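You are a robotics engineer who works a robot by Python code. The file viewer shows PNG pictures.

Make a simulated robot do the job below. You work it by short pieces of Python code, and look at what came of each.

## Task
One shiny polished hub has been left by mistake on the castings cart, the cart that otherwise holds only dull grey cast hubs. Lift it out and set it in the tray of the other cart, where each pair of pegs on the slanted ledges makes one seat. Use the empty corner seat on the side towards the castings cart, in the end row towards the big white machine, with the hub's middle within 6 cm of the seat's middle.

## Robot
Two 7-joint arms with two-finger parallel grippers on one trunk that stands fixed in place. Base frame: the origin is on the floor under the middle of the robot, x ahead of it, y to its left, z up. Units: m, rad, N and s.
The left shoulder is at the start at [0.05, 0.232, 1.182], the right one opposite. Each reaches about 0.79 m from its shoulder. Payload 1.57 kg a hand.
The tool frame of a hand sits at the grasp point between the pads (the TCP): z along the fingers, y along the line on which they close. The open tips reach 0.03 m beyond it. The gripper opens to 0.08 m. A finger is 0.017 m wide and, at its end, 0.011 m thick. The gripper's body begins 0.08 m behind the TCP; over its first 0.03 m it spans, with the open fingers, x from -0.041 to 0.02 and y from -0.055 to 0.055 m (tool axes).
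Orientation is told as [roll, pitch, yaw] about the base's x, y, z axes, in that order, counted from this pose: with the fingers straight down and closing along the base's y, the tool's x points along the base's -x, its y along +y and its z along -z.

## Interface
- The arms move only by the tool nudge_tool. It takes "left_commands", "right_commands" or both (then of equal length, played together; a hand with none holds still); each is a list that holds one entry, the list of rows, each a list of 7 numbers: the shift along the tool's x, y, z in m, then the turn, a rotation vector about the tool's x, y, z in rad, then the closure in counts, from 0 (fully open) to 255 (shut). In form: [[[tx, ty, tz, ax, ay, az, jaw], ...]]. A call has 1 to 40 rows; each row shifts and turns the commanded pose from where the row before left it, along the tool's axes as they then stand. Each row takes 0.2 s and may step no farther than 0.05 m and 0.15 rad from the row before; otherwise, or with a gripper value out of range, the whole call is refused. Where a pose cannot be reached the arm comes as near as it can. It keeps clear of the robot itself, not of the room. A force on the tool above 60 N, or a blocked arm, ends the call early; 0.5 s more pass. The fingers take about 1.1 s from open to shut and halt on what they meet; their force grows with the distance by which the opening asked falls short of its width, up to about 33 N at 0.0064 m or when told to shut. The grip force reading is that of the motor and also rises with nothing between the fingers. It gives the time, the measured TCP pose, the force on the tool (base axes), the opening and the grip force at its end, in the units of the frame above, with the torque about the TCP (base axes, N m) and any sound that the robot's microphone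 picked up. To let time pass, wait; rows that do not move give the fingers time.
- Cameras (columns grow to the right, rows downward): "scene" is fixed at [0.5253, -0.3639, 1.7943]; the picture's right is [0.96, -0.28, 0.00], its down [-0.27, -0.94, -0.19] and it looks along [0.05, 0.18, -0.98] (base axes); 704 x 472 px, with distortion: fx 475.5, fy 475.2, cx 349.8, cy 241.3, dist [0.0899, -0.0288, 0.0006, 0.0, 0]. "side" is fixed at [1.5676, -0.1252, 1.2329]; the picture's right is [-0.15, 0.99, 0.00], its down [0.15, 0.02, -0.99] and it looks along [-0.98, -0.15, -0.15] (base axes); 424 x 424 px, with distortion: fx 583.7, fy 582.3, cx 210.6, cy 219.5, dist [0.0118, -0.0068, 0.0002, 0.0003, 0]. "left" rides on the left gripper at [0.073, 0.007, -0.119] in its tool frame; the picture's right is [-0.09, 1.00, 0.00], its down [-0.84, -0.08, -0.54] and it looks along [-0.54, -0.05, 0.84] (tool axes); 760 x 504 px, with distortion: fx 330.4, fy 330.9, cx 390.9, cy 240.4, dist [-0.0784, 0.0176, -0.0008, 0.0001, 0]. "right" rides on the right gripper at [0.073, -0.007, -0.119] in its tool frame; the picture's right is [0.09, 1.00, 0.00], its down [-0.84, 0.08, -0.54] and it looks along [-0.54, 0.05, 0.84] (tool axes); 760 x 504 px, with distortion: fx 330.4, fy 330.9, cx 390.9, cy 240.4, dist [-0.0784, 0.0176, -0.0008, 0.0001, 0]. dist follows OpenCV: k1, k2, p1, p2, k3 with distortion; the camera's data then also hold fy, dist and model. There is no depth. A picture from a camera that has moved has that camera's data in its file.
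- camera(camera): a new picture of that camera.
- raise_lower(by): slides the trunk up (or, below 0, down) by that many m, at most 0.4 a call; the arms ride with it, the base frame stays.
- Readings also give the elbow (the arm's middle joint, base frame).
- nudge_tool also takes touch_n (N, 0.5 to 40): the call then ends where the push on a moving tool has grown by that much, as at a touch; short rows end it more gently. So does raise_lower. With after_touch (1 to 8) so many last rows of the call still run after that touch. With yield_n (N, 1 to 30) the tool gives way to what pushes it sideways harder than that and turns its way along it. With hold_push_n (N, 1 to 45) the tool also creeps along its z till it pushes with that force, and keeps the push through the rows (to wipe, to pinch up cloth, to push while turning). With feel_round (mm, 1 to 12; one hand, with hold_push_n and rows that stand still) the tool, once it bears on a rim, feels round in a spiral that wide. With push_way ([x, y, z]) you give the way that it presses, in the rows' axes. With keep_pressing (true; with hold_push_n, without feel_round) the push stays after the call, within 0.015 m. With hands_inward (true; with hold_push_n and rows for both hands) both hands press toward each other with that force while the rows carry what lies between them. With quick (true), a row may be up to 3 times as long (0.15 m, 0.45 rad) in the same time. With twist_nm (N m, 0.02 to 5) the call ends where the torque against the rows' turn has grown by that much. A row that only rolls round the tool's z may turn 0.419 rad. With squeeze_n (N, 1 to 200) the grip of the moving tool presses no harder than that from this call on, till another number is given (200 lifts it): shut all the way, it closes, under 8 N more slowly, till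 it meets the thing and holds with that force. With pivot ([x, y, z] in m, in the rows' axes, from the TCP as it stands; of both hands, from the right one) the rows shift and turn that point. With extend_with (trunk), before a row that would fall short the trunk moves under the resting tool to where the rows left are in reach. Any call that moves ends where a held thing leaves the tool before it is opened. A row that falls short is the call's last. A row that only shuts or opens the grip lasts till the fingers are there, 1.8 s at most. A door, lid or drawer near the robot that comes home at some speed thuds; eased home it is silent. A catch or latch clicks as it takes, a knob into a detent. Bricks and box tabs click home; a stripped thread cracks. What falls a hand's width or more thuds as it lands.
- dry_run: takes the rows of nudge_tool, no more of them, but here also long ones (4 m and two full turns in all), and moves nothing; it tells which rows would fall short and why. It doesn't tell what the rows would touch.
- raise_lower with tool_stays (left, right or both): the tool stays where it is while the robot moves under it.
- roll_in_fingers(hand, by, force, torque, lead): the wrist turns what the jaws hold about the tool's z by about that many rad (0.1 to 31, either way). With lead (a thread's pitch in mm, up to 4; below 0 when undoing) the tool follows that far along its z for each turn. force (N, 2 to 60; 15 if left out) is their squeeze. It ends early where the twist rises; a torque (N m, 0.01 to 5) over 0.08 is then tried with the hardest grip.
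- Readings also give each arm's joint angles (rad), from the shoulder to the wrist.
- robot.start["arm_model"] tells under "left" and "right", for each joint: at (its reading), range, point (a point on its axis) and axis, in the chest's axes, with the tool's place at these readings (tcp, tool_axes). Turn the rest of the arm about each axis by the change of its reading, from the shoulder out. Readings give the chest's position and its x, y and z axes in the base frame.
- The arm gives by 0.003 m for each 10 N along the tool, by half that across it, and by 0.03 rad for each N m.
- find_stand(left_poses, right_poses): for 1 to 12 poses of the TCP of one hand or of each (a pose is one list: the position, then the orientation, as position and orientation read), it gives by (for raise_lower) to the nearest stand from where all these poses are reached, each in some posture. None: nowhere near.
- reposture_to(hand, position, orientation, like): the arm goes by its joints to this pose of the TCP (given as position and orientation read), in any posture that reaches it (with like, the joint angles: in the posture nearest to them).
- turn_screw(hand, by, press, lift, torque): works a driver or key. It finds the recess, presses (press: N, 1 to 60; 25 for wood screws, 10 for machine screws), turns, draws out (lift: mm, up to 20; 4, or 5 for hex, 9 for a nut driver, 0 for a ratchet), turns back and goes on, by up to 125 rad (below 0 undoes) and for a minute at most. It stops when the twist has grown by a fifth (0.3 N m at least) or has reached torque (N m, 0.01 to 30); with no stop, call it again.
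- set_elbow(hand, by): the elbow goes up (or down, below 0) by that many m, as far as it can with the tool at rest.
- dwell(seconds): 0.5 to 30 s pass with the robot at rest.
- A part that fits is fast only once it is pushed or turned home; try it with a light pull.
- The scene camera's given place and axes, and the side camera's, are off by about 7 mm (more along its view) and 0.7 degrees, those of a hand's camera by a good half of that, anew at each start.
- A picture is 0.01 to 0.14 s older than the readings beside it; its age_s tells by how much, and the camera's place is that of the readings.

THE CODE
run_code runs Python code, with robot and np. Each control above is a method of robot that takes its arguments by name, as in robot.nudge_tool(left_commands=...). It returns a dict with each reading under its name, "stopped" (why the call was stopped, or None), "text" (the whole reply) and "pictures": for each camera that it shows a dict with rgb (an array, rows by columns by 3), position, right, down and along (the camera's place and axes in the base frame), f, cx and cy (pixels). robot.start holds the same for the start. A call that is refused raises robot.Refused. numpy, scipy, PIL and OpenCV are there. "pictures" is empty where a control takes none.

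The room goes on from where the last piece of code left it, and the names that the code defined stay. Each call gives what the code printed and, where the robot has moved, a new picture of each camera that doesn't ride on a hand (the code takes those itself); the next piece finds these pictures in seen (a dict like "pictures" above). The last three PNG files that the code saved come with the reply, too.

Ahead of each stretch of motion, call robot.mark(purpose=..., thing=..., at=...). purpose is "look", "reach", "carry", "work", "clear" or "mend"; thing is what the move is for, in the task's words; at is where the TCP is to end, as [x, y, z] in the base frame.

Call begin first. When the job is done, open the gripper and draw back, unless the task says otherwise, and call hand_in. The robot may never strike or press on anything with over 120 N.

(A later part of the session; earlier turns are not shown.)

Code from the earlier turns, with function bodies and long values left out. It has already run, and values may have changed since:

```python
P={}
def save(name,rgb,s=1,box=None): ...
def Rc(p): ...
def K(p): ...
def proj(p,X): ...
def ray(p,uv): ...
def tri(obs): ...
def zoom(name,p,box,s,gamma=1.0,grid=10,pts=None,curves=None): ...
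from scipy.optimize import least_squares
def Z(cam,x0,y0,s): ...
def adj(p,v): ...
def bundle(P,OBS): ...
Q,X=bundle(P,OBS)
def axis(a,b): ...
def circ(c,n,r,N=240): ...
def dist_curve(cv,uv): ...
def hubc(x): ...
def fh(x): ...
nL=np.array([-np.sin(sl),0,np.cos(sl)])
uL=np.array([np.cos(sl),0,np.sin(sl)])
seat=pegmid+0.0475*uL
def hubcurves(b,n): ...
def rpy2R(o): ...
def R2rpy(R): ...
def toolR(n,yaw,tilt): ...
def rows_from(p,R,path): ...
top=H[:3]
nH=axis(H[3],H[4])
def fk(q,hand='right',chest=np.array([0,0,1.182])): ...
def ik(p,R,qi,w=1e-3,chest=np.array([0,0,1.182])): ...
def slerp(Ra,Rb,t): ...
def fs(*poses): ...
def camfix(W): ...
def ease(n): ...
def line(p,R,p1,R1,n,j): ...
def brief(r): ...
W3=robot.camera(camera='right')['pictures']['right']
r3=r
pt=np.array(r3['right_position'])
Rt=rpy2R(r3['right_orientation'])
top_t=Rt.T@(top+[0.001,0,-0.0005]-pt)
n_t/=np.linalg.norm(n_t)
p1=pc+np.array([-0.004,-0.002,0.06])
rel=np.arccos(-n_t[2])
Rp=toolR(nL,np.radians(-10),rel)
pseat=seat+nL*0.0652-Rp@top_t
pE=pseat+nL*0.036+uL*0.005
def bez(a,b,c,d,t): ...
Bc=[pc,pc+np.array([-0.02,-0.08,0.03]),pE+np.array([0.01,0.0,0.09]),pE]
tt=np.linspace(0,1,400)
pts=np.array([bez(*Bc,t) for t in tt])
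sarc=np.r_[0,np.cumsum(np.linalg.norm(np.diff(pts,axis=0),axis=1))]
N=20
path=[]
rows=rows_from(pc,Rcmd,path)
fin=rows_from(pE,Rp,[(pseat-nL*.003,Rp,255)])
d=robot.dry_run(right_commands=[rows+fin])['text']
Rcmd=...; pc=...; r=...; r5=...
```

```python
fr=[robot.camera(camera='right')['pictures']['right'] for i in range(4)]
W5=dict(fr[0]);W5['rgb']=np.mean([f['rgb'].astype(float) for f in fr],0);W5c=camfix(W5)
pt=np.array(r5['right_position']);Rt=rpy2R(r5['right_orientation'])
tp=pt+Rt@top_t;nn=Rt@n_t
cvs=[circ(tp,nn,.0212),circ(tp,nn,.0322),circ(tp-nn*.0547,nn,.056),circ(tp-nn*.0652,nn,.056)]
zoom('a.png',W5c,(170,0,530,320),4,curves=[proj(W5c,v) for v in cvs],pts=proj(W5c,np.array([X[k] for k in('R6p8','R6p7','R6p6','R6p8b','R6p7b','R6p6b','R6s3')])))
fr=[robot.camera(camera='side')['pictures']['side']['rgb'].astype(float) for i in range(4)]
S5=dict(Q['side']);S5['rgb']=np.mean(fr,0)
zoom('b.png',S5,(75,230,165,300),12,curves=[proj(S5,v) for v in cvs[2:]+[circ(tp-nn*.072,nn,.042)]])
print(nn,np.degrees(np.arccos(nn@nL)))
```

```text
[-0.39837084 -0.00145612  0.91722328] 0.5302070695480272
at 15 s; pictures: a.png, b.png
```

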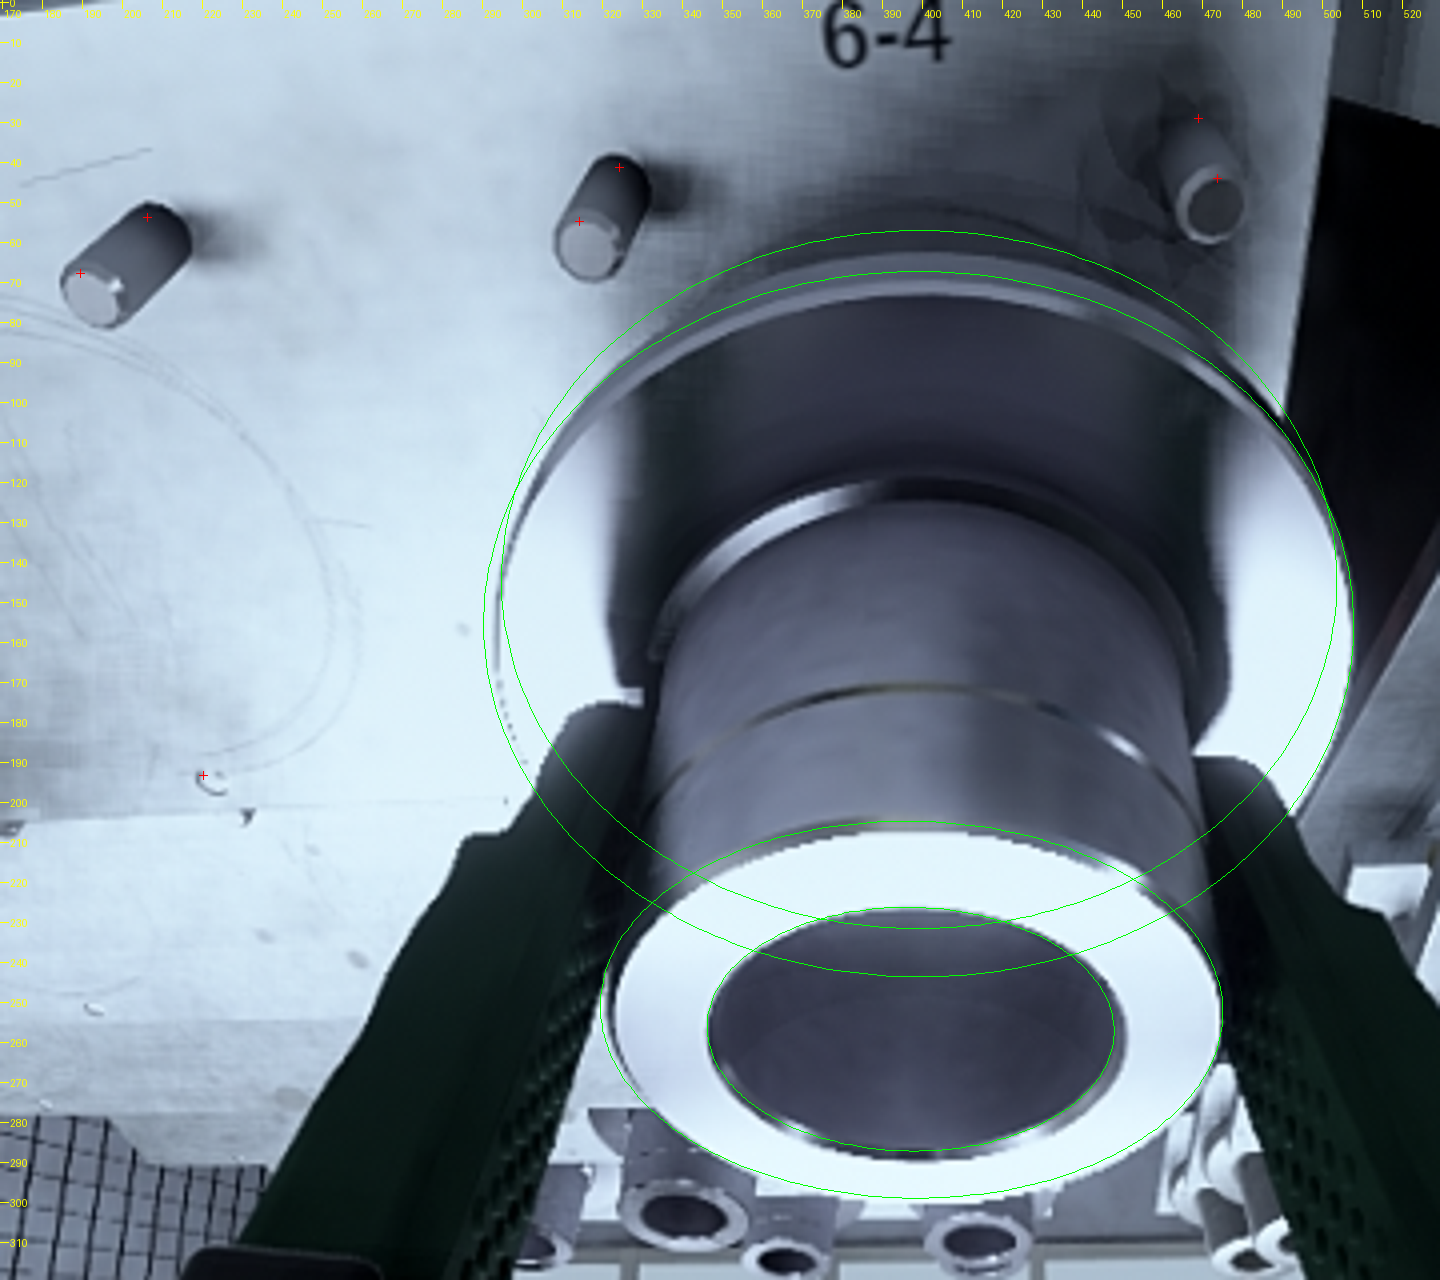

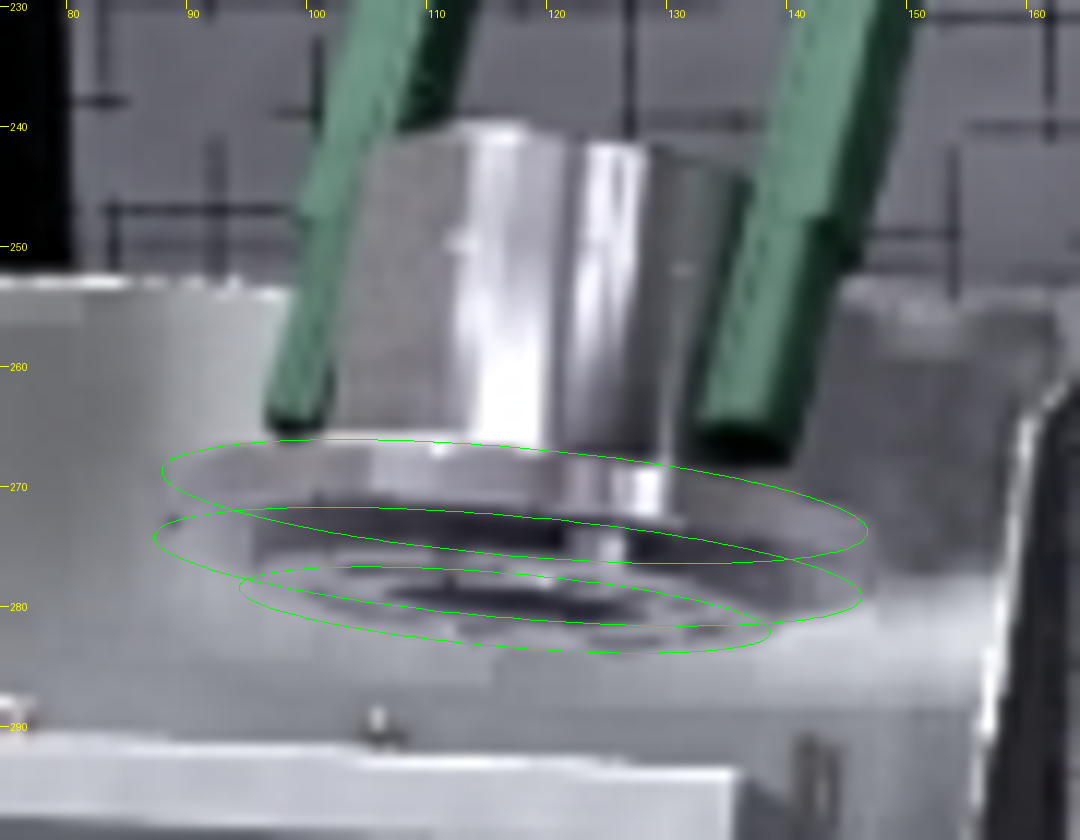

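```python
w=Z('r',170,0,4)
ptop=[w(1212,205)[1],w(588,250)[1],w(92,298)[1]]
pbase=[w(1190,152)[1],w(620,186)[1],w(160,236)[1]]
mod=np.array([[0.4763,-0.4355,0.916],[0.4763,-0.5105,0.916],[0.4763,-0.5755,0.916]])
sp=least_squares(lambda d:(proj(W5c,mod+d)-np.array(ptop)).ravel(),np.zeros(3),x_scale=.001);print('peg shift',np.round(sp.x,4),np.round(sp.fun,1))
EE={'fl':[w(920,294),w(700,345),w(560,470),w(496,640),w(1150,343),w(1300,480),w(1350,640),w(1310,780),w(524,762)],
    'bore':[w(709,1030),w(1126,1035),w(915,909),w(915,1160),w(790,1130),w(1060,1128)],
    'top':[w(609,1015),w(1222,1015),w(915,826),w(915,1199)]}
def fh2(x):
    n=axis(x[3],x[4]);C={'fl':circ(x[:3]-n*.0547,n,.0558),'bore':circ(x[:3],n,.0215),'top':circ(x[:3],n,.0320)}
    return np.array([dist_curve(proj(W5c,C[k]),np.array(uv)) for k in EE for _,uv in EE[k]])
s2_=least_squares(fh2,np.r_[tp,nn[0]/nn[2],nn[1]/nn[2]],x_scale=[.001]*3+[.01]*2);n2=axis(*s2_.x[3:]);print('top shift',np.round(s2_.x[:3]-tp,4),n2,np.round(s2_.fun,1))
fc=s2_.x[:3]-n2*.06; pm=mod[:2].mean(0)+sp.x
dd=fc-pm;print('flange centre from peg tops: up-slope',dd@uL,'y',dd[1],'normal',dd@nL)
print('peg dia',np.linalg.norm(pm-W5c['position'])*0+((pm-W5c['position'])@W5c['along'])*(68/4)/330.4)
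print('slant seen',np.degrees(np.arctan2(-n2[0],n2[2])))
```

```text
peg shift [ 0.0033 -0.0003  0.0009] [ 0.2  0.  -0.4 -0.3  0.3  0.2]
top shift [0.0018 0.0005 0.0001] [-4.16596070e-01  1.45474598e-04  9.09091686e-01] [0.1 0.1 1.5 0.2 0.8 0.3 0.1 1.1 0.3 1.  1.3 0.1 0.5 0.  1.  0.9 0.3 0.1
 1.2]
flange centre from peg tops: up-slope 0.05293286019945968 y 0.00017832057235422916 normal 0.02252997242715889
peg dia 0.007907525252406695
slant seen 24.619869174748725
at 15 s; pictures: none, as the robot has not moved
```

```python
robot.mark(purpose='carry',thing='shiny polished hub',at=[float(v) for v in pc-nL*.0305-uL*.006])
steps=[(.005,.0008),(.011,.0017),(.017,.0026),(.022,.0036),(.025,.0043),(.027,.0048),(.0285,.005),(.030,.005),(.0315,.005),(.033,.005),(.0345,.005),(.036,.005)]
path=[(pc-nL*a-uL*b,Rcmd,255) for a,b in steps]
rows=rows_from(pc,Rcmd,path)
r=robot.nudge_tool(right_commands=[rows],touch_n=8);brief(r);r6=r
dv=np.array(r['right_position'])-np.array(r5['right_position']);print('moved n,u,y',dv@nL,dv@uL,dv[1])
W6=robot.camera(camera='right')['pictures']['right'];save('right.png',W6['rgb'],1.5)
zoom('a.png',W6,(270,10,530,200),5,gamma=.7)
zoom('b.png',robot.camera(camera='side')['pictures']['side'],(50,190,200,330),7)
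```

```text
stopped stopped in row 6 (right hand): the force on the tool changed by as much as was asked; the commanded pose now lies on the row's line, as far along as the tool got | t 16.5
  right_position [0.4981, -0.4727, 0.9787]
  right_orientation [0.088, -0.7, -0.204]
  right_force [-0.5, -0.1, -15.8]
  right_moment [0.07, 0.33, 0.02]
  right_opening 0.0663
  right_grip_force 32.1
  right_joint angles [1.672, 1.518, -1.806, 1.812, -1.93, 0.796, -2.519]
  right_elbow [0.0861, -0.5263, 1.1771]
  chest position [0.0008, -0.001, 1.1788]
["right joints allow a turn about the tool's z of: [5.411, -0.349]", "stopped in row 6 (right hand): the force on the tool changed by as much as was asked; the commanded pose now lies on the row's line, as far along as the tool got"]
moved n,u,y -0.018953643820354135 -0.004388551689470181 0.00029999999999996696
at 17 s; pictures: scene, side, right.png, a.png, b.png
```

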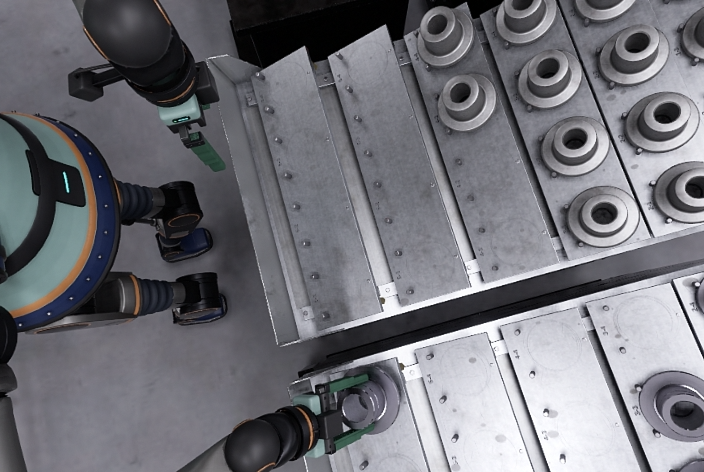

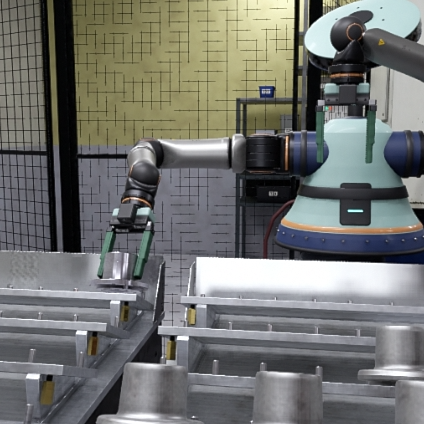

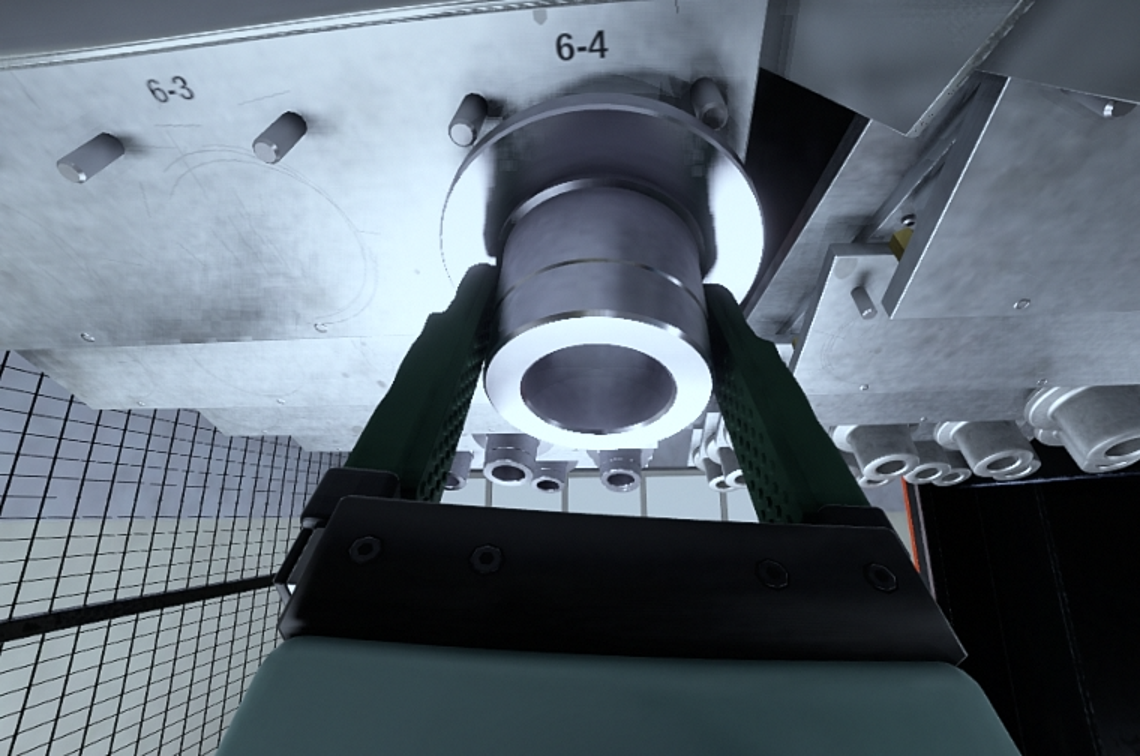

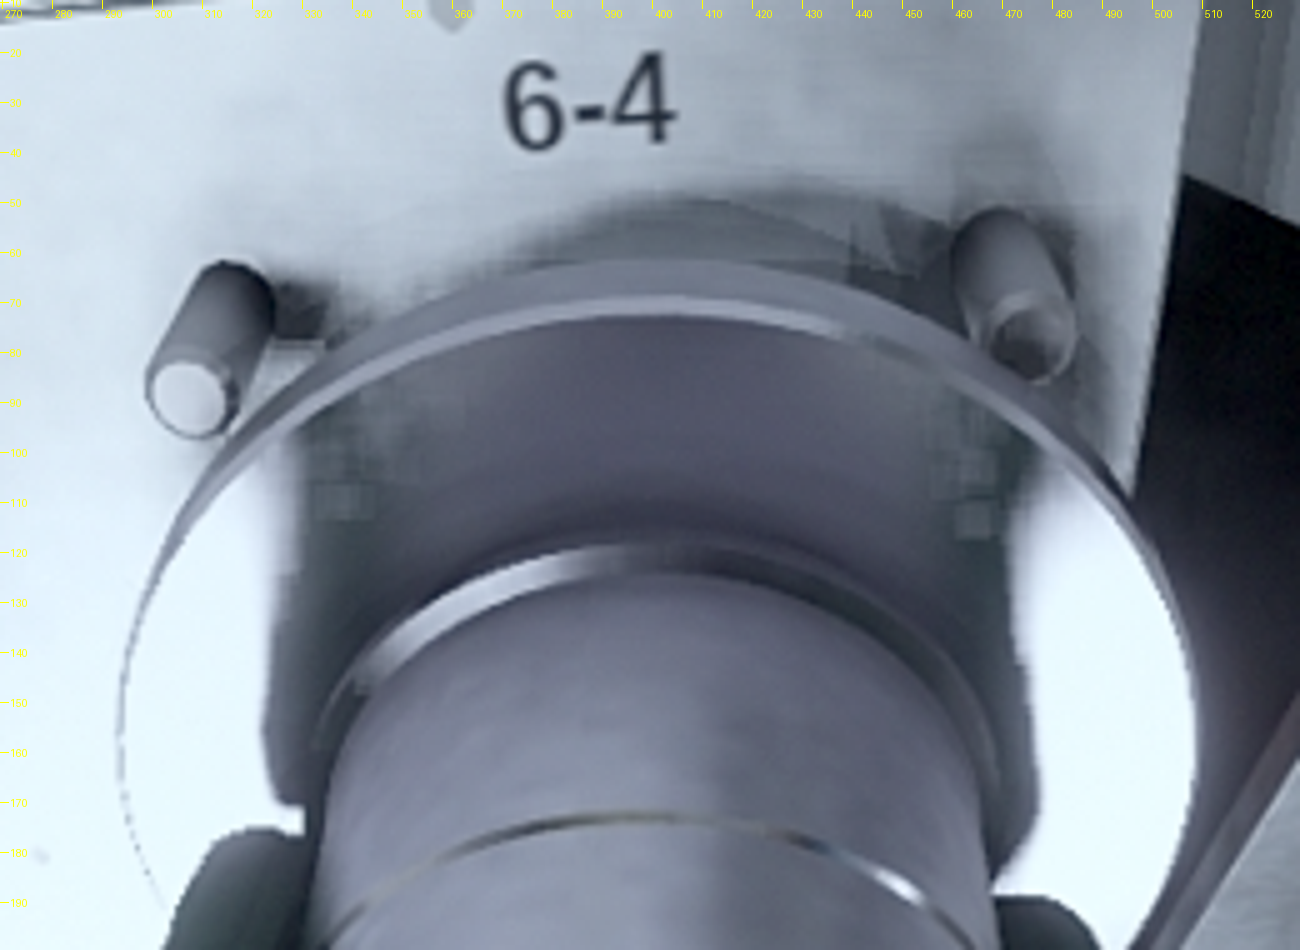

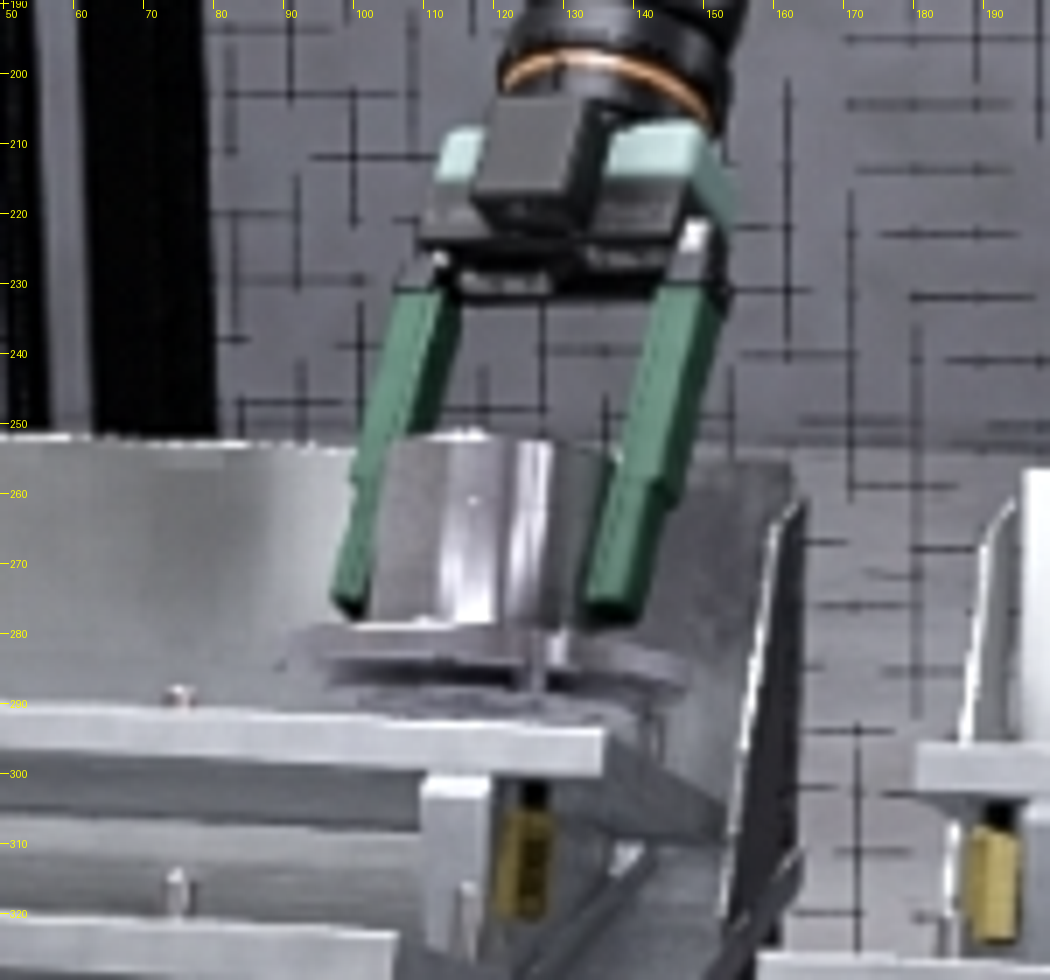

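```python
fr=[robot.camera(camera='right')['pictures']['right'] for i in range(4)]
W6=dict(fr[0]);W6['rgb']=np.mean([f['rgb'].astype(float) for f in fr],0);W6c=camfix(W6)
zoom('a.png',W6c,(170,0,530,320),4)
```

```text
at 17 s; pictures: a.png
```

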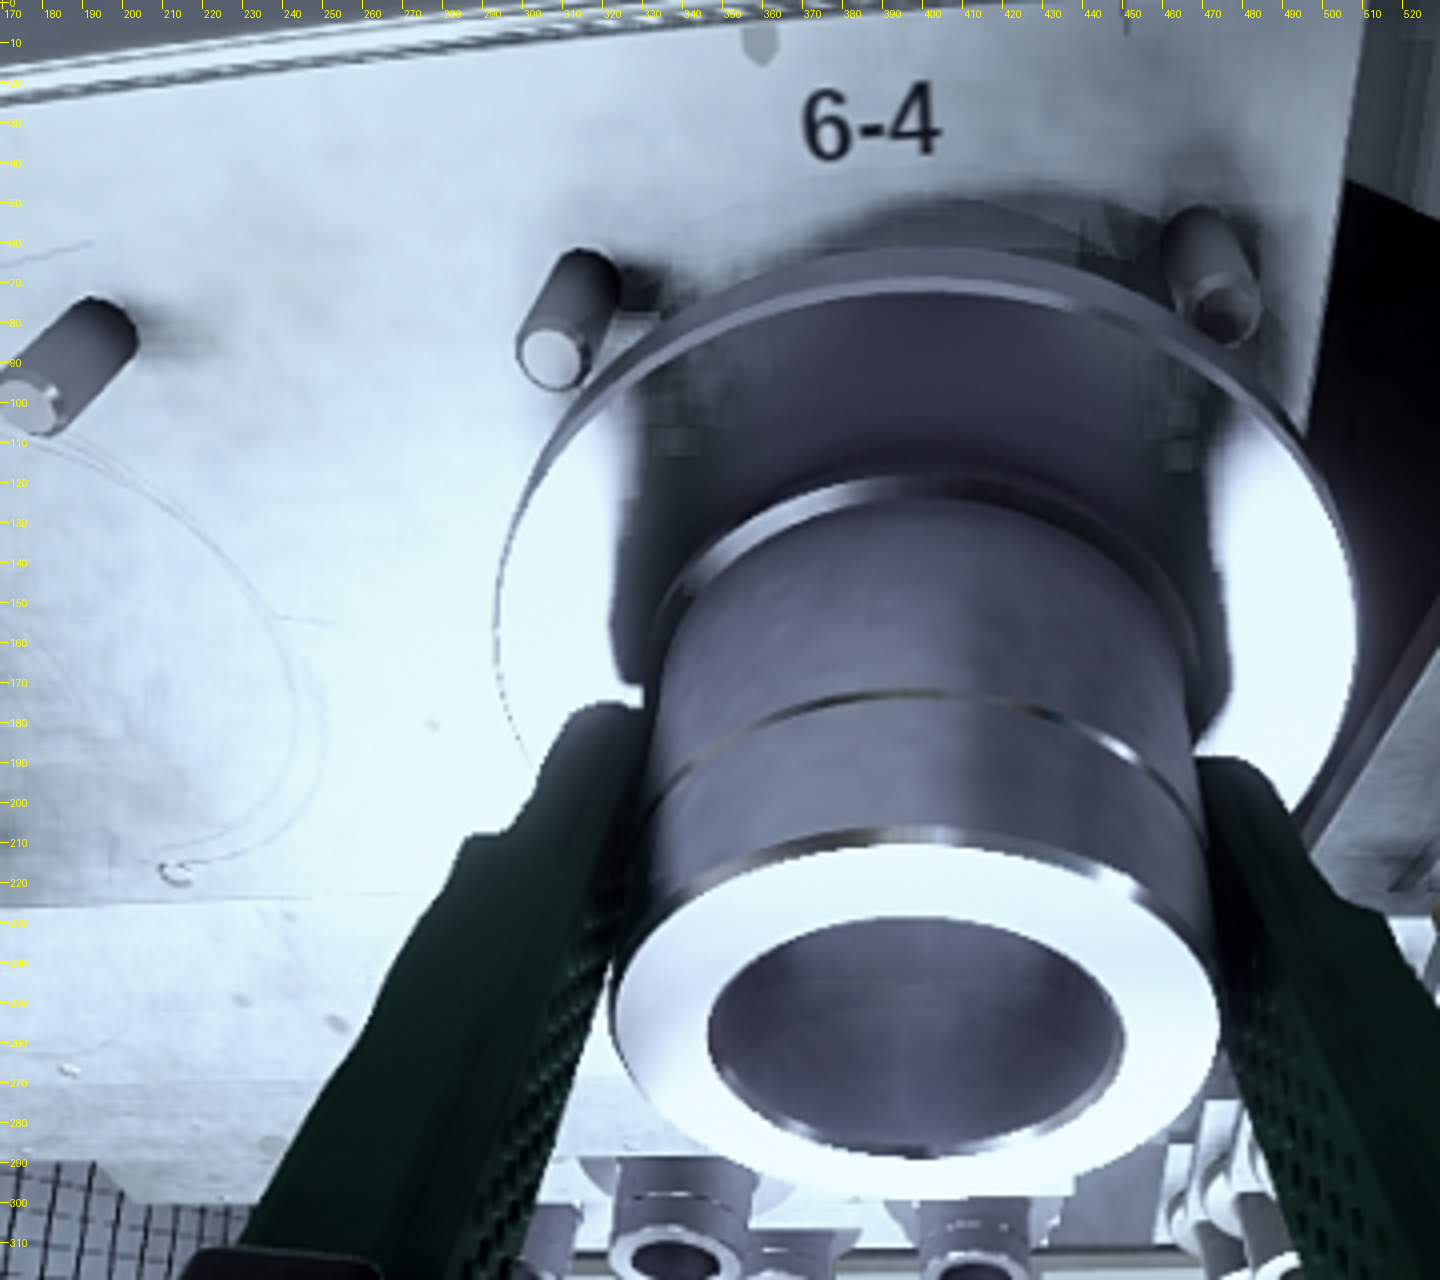

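```python
ptop=[w(1226,312)[1],w(552,355)[1],w(26,405)[1]]
sp=least_squares(lambda d:(proj(W6c,mod+d)-np.array(ptop)).ravel(),np.zeros(3),x_scale=.001);print('peg shift',np.round(sp.x,4),np.round(sp.fun,1))
EE={'fl':[w(920,290),w(700,343),w(560,470),w(496,640),w(1150,337),w(1302,472),w(1355,635),w(1314,780),w(524,758)],
    'bore':[w(708,1030),w(1126,1038),w(915,917),w(915,1158),w(790,1130),w(1060,1126)],
    'top':[w(611,1020),w(1221,1020),w(915,838),w(915,1198)]}
def fh3(x):
    n=axis(x[3],x[4]);C={'fl':circ(x[:3]-n*.0547,n,.0558),'bore':circ(x[:3],n,.0215),'top':circ(x[:3],n,.0320)}
    return np.array([dist_curve(proj(W6c,C[k]),np.array(uv)) for k in EE for _,uv in EE[k]])
pt=np.array(r6['right_position']);Rt=rpy2R(r6['right_orientation']);tp=pt+Rt@top_t
s3_=least_squares(fh3,np.r_[tp,nn[0]/nn[2],nn[1]/nn[2]],x_scale=[.001]*3+[.01]*2);n3=axis(*s3_.x[3:]);print('top shift',np.round(s3_.x[:3]-tp,4),n3,np.round(s3_.fun,1))
print('slant seen',np.degrees(np.arctan2(-n3[0],n3[2])))
fc=s3_.x[:3]-n3*.0652
for pgp in mod[:2]+sp.x:
    dd=fc-pgp;print('u',round(dd@uL,4),'y',round(dd[1],4),'n',round(dd@nL,4),'radial',round(np.hypot(dd@uL,dd[1]),4))
# ledge slant from screws and peg feet
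print('ledge',np.degrees(np.arctan2(X['R6c'][2]-.8987,X['R6c'][0]-.4841)))
```

```text
peg shift [ 0.0016 -0.001   0.0013] [ 0.1 -0.  -0.2  0.1  0.1 -0.1]
top shift [ 0.0019  0.0007 -0.0006] [-0.3931015  -0.00653553  0.91947186] [0.2 0.1 2.1 0.3 1.1 0.3 0.2 0.7 0.3 1.3 1.4 0.1 0.1 0.1 0.3 0.5 0.5 0.3
 0.8]
slant seen 23.14814490829979
u 0.0482 y -0.0357 n -0.0032 radial 0.0599
u 0.0482 y 0.0393 n -0.0032 radial 0.0621
ledge 23.42552416496385
at 17 s; pictures: none, as the robot has not moved
```

```python
pc=np.array(r6['right_position'])
robot.mark(purpose='carry',thing='shiny polished hub',at=[float(v) for v in pc-nL*.0115])
off=uL*.002+np.array([0,-.0017,0])
path=[(pc+off*.7,Rcmd,255),(pc+off-nL*.001,Rcmd,255)]+[(pc+off-nL*a,Rcmd,255) for a in (.004,.007,.009,.0105,.012,.0135,.015,.0165)]
rows=rows_from(pc,Rcmd,path)
r=robot.nudge_tool(right_commands=[rows],touch_n=10);brief(r);r7=r
dv=np.array(r['right_position'])-np.array(r5['right_position']);print('moved n,u,y',dv@nL,dv@uL,dv[1])
W7=robot.camera(camera='right')['pictures']['right']
zoom('a.png',W7,(170,0,530,320),4)
zoom('b.png',robot.camera(camera='side')['pictures']['side'],(50,190,200,330),7)
```

```text
stopped stopped in row 10 (right hand): the force on the tool changed by as much as was asked; the commanded pose now lies on the row's line, as far along as the tool got | t 19.4
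  right_position [0.5057, -0.4741, 0.9683]
  right_orientation [0.087, -0.713, -0.207]
  right_force [-2.3, 0.4, -14.0]
  right_moment [0.0, 0.1, 0.06]
  right_opening 0.0663
  right_grip_force 32.7
  right_joint angles [1.641, 1.494, -1.815, 1.782, -1.957, 0.747, -2.498]
  right_elbow [0.0912, -0.525, 1.1773]
  chest position [0.0006, -0.0008, 1.179]
["right joints allow a turn about the tool's z of: [5.411, -0.524]", "stopped in row 10 (right hand): the force on the tool changed by as much as was asked; the commanded pose now lies on the row's line, as far along as the tool got"]
moved n,u,y -0.03154571506721325 -0.0016756672993746742 -0.0011000000000000454
at 19 s; pictures: scene, side, a.png, b.png
```

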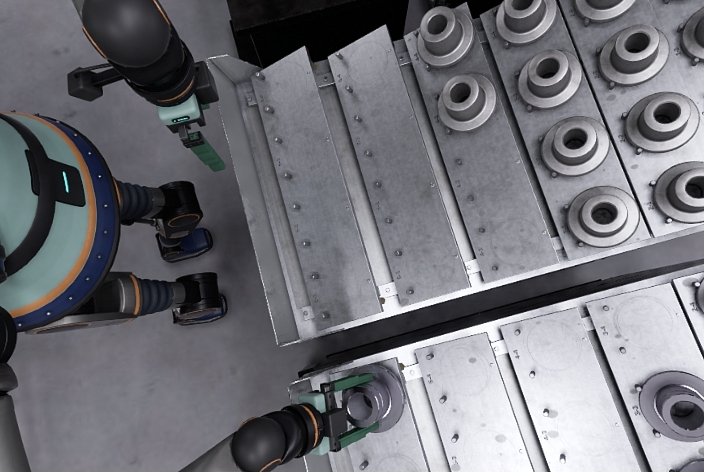

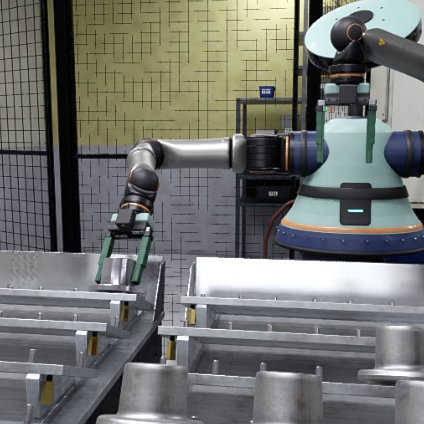

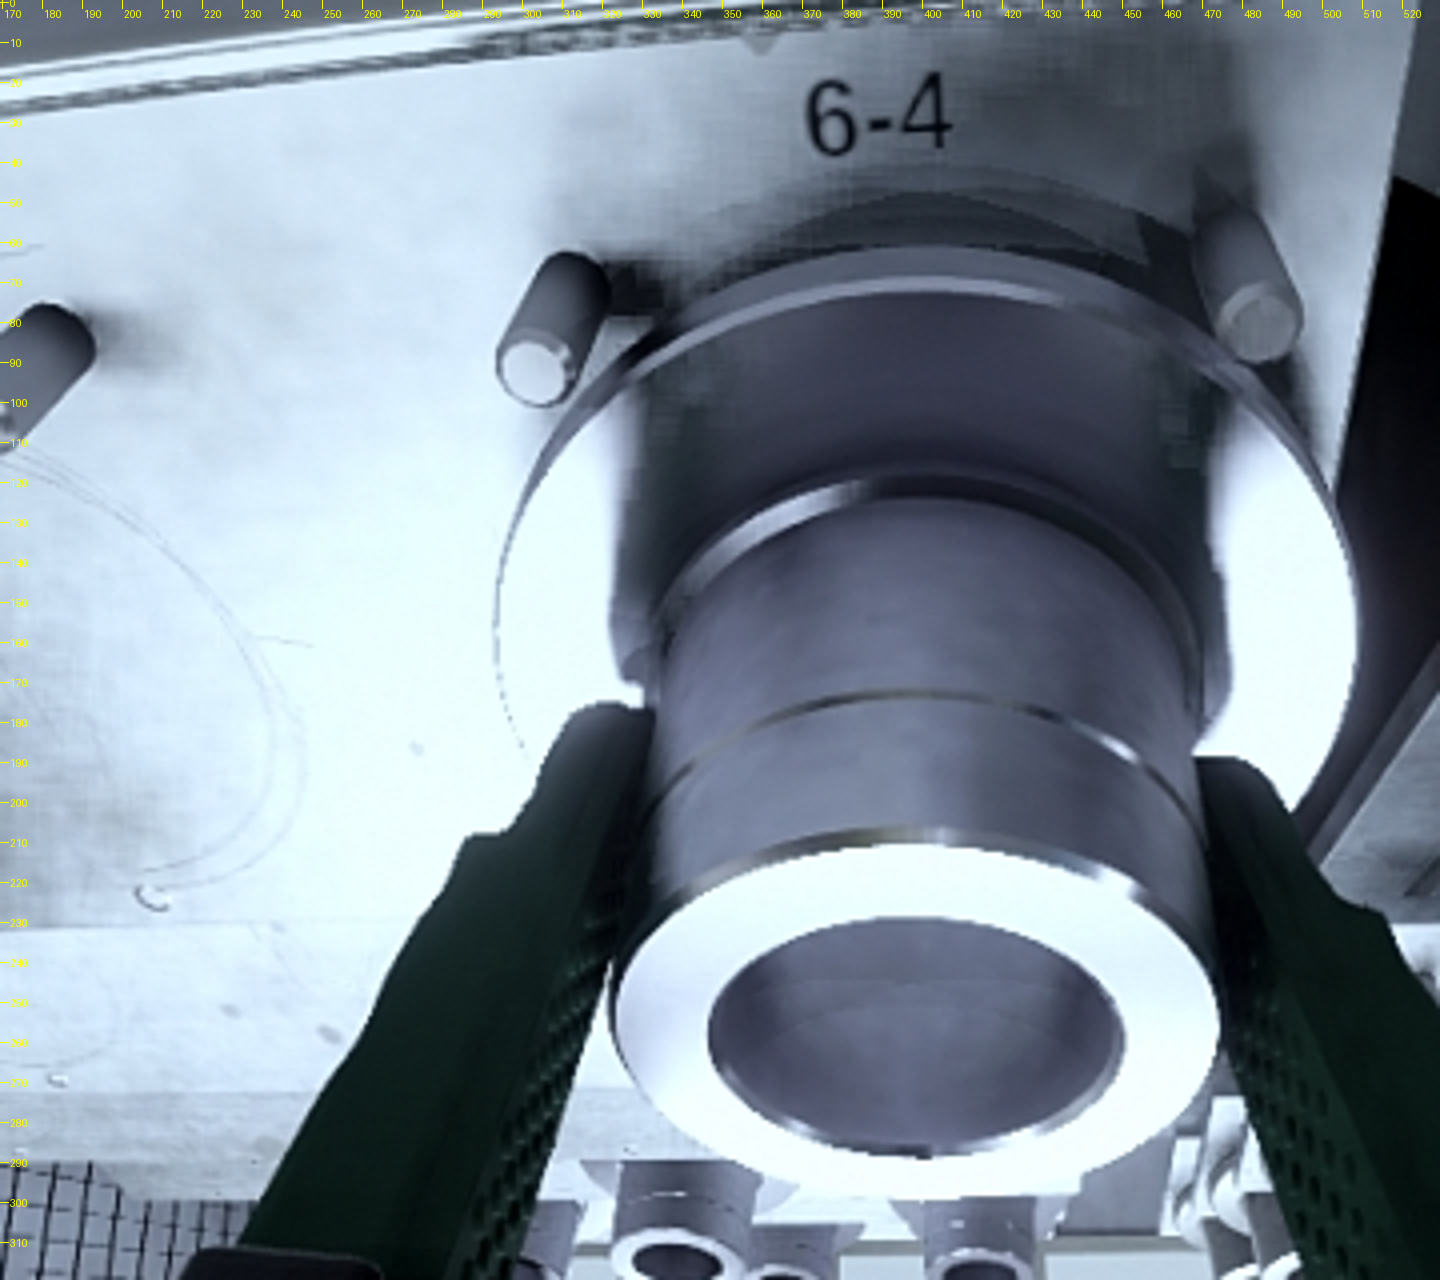

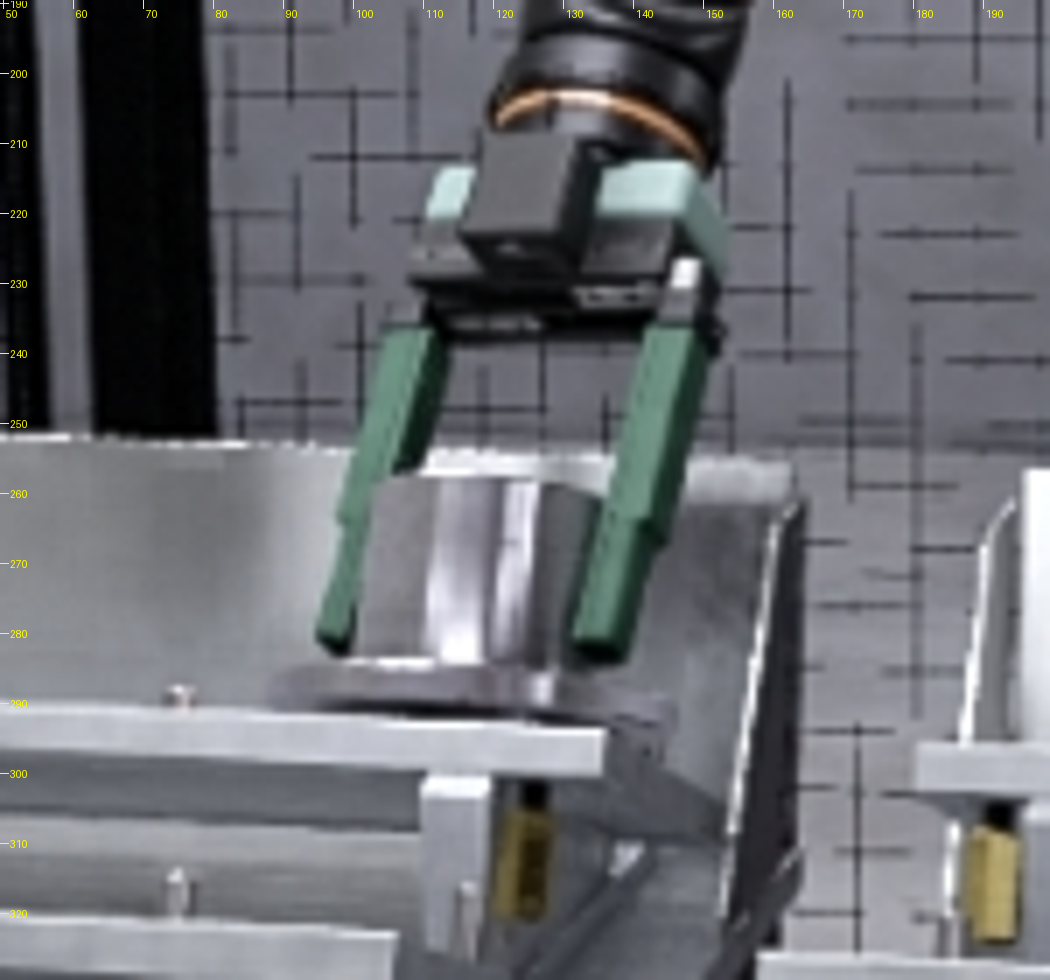

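```python
pc=np.array(r7['right_position'])
robot.mark(purpose='carry',thing='shiny polished hub',at=[float(v) for v in pc-uL*.004])
path=[(pc-uL*a-nL*a*.1,Rcmd,255) for a in (.0015,.003,.004,.005,.006)]
r=robot.nudge_tool(right_commands=[rows_from(pc,Rcmd,path)],touch_n=7);brief(r);r8=r
dv=np.array(r['right_position'])-np.array(r5['right_position']);print('moved n,u,y',dv@nL,dv@uL,dv[1])
W8=robot.camera(camera='right')['pictures']['right']
zoom('a.png',W8,(170,0,530,320),4)
```

```text
stopped stopped in row 2 (right hand): the force on the tool changed by as much as was asked; the commanded pose now lies on the row's line, as far along as the tool got | t 20.4
  right_position [0.5037, -0.4745, 0.967]
  right_orientation [0.088, -0.713, -0.208]
  right_force [-1.7, 1.0, -13.7]
  right_moment [0.01, 0.12, 0.06]
  right_opening 0.0663
  right_grip_force 32.6
  right_joint angles [1.639, 1.497, -1.815, 1.785, -1.955, 0.745, -2.499]
  right_elbow [0.0914, -0.5256, 1.1785]
  chest position [0.0006, -0.0008, 1.179]
["right joints allow a turn about the tool's z of: [5.411, -0.524]", "stopped in row 2 (right hand): the force on the tool changed by as much as was asked; the commanded pose now lies on the row's line, as far along as the tool got"]
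moved n,u,y -0.03191985087599711 -0.00403151585065845 -0.0015000000000000013
at 20 s; pictures: scene, side, a.png
```

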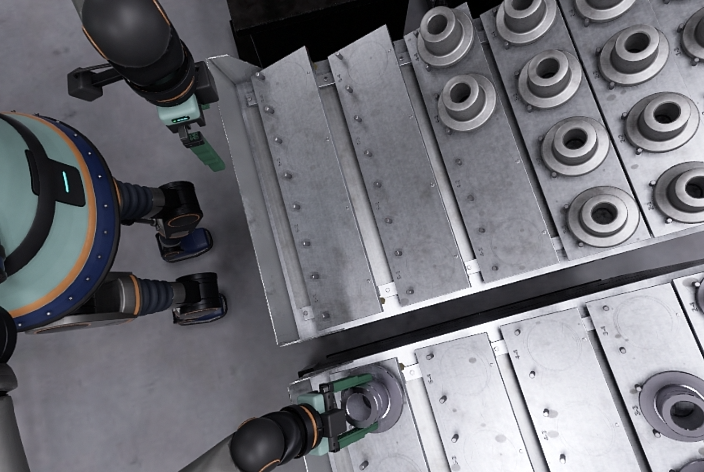

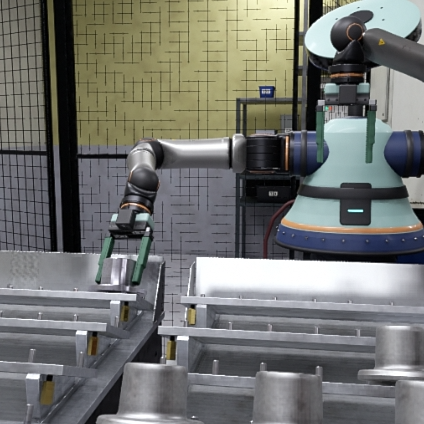

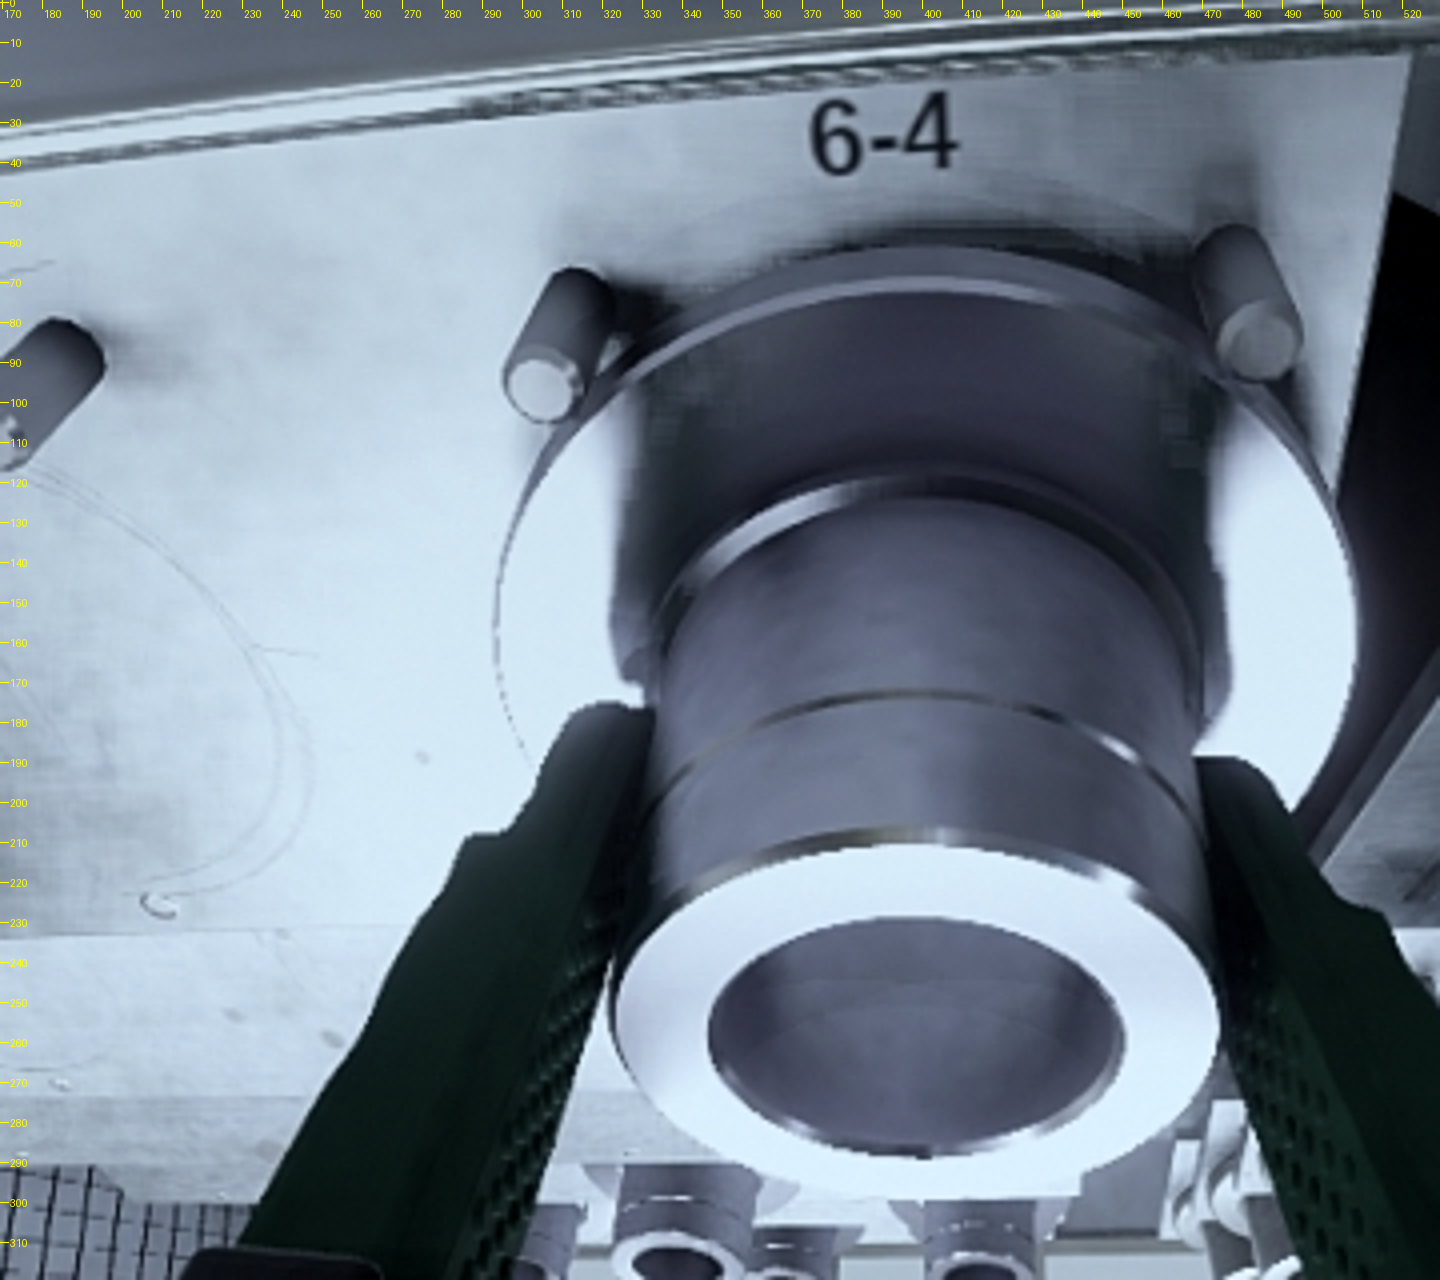

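```python
pc=np.array(r8['right_position'])
pOut=pc+nL*0.07+np.array([0,0,0.075])
robot.mark(purpose='clear',thing='shiny polished hub',at=[float(v) for v in pOut])
r=robot.nudge_tool(right_commands=[[[0,0,0,0,0,0,0]]]);brief(r);r9=r
W9=robot.camera(camera='right')['pictures']['right']
zoom('a.png',W9,(170,0,560,320),3)
```

```text
stopped None | t 22.8
  right_position [0.5017, -0.4744, 0.9645]
  right_orientation [0.088, -0.713, -0.208]
  right_force [-0.8, 1.0, 0.1]
  right_moment [0.0, 0.03, 0.01]
  right_opening 0.08
  right_grip_force 0.0
  right_joint angles [1.628, 1.499, -1.815, 1.785, -1.963, 0.735, -2.494]
  right_elbow [0.0914, -0.5244, 1.1789]
  chest position [0.0007, -0.0004, 1.1788]
["right joints allow a turn about the tool's z of: [5.411, -0.524]"]
at 23 s; pictures: scene, side, a.png
```

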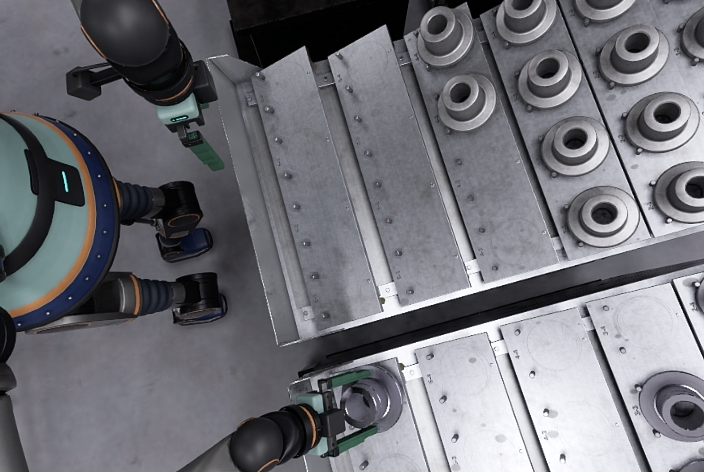

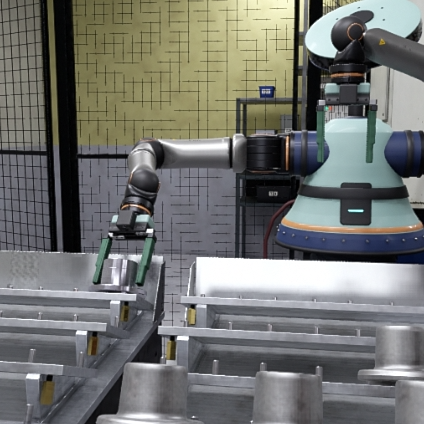

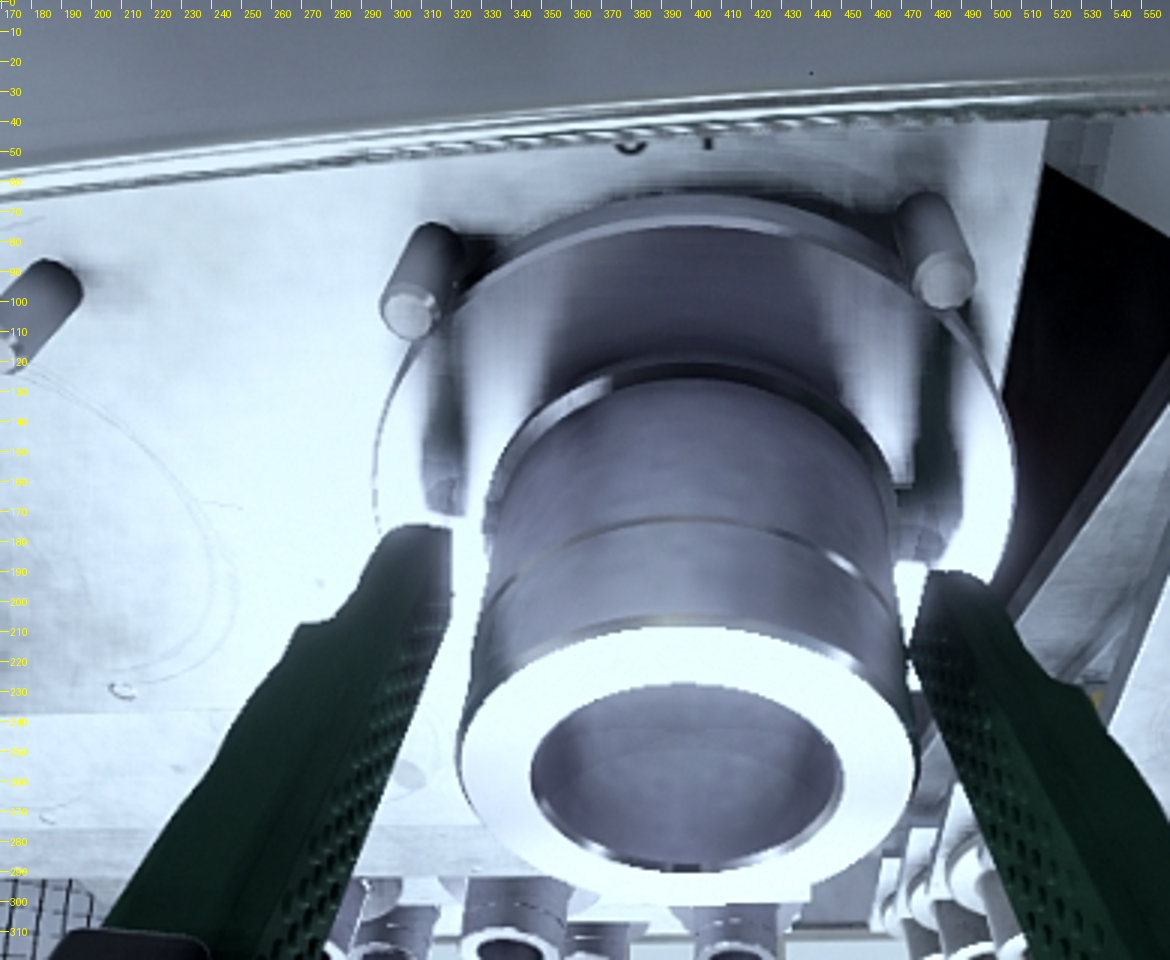

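```python
pc=np.array(r9['right_position'])
pOut=pc+nL*0.11+np.array([-0.01,0,0.05])
robot.mark(purpose='clear',thing='shiny polished hub',at=[float(v) for v in pOut])
path=[(bez(pc,pc+nL*.05,pc+nL*.10,pOut,t),Rcmd,0) for t in ease(8)]
rows=rows_from(pc,Rcmd,path)
d=robot.dry_run(right_commands=[rows])['text'];print(d)
if d.startswith('every row'):
    r=robot.nudge_tool(right_commands=[rows]);brief(r)
    W10=robot.camera(camera='right')['pictures']['right'];save('right.png',W10['rgb'],1.5)
    Sx=dict(Q['scene']);Sx['rgb']=robot.camera(camera='scene')['pictures']['scene']['rgb']
    zoom('a.png',Sx,(280,340,440,470),7,curves=[proj(Sx,v) for v in hubcurves(seat+nL*.006,nL)[:3]])
    a=np.abs(Sx['rgb'].astype(float)-P['scene']['rgb']).mean(2);save('diff.png',np.dstack([np.clip(a*4,0,255)]*3),1.5)
```

```text
every row is in reach
stopped None | t 24.9
  right_position [0.4507, -0.4747, 1.1153]
  right_orientation [0.088, -0.713, -0.208]
  right_force [0.6, -0.3, -0.7]
  right_moment [-0.01, -0.02, -0.02]
  right_opening 0.08
  right_grip_force 0.1
  right_joint angles [1.827, 1.637, -1.482, 1.929, -1.726, 1.23, -2.656]
  right_elbow [0.0497, -0.5279, 1.1774]
  chest position [0.0006, -0.0004, 1.1788]
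["right joints allow a turn about the tool's z of: [5.585, -0.349]"]
at 25 s; pictures: scene, side, right.png, a.png, diff.png
```

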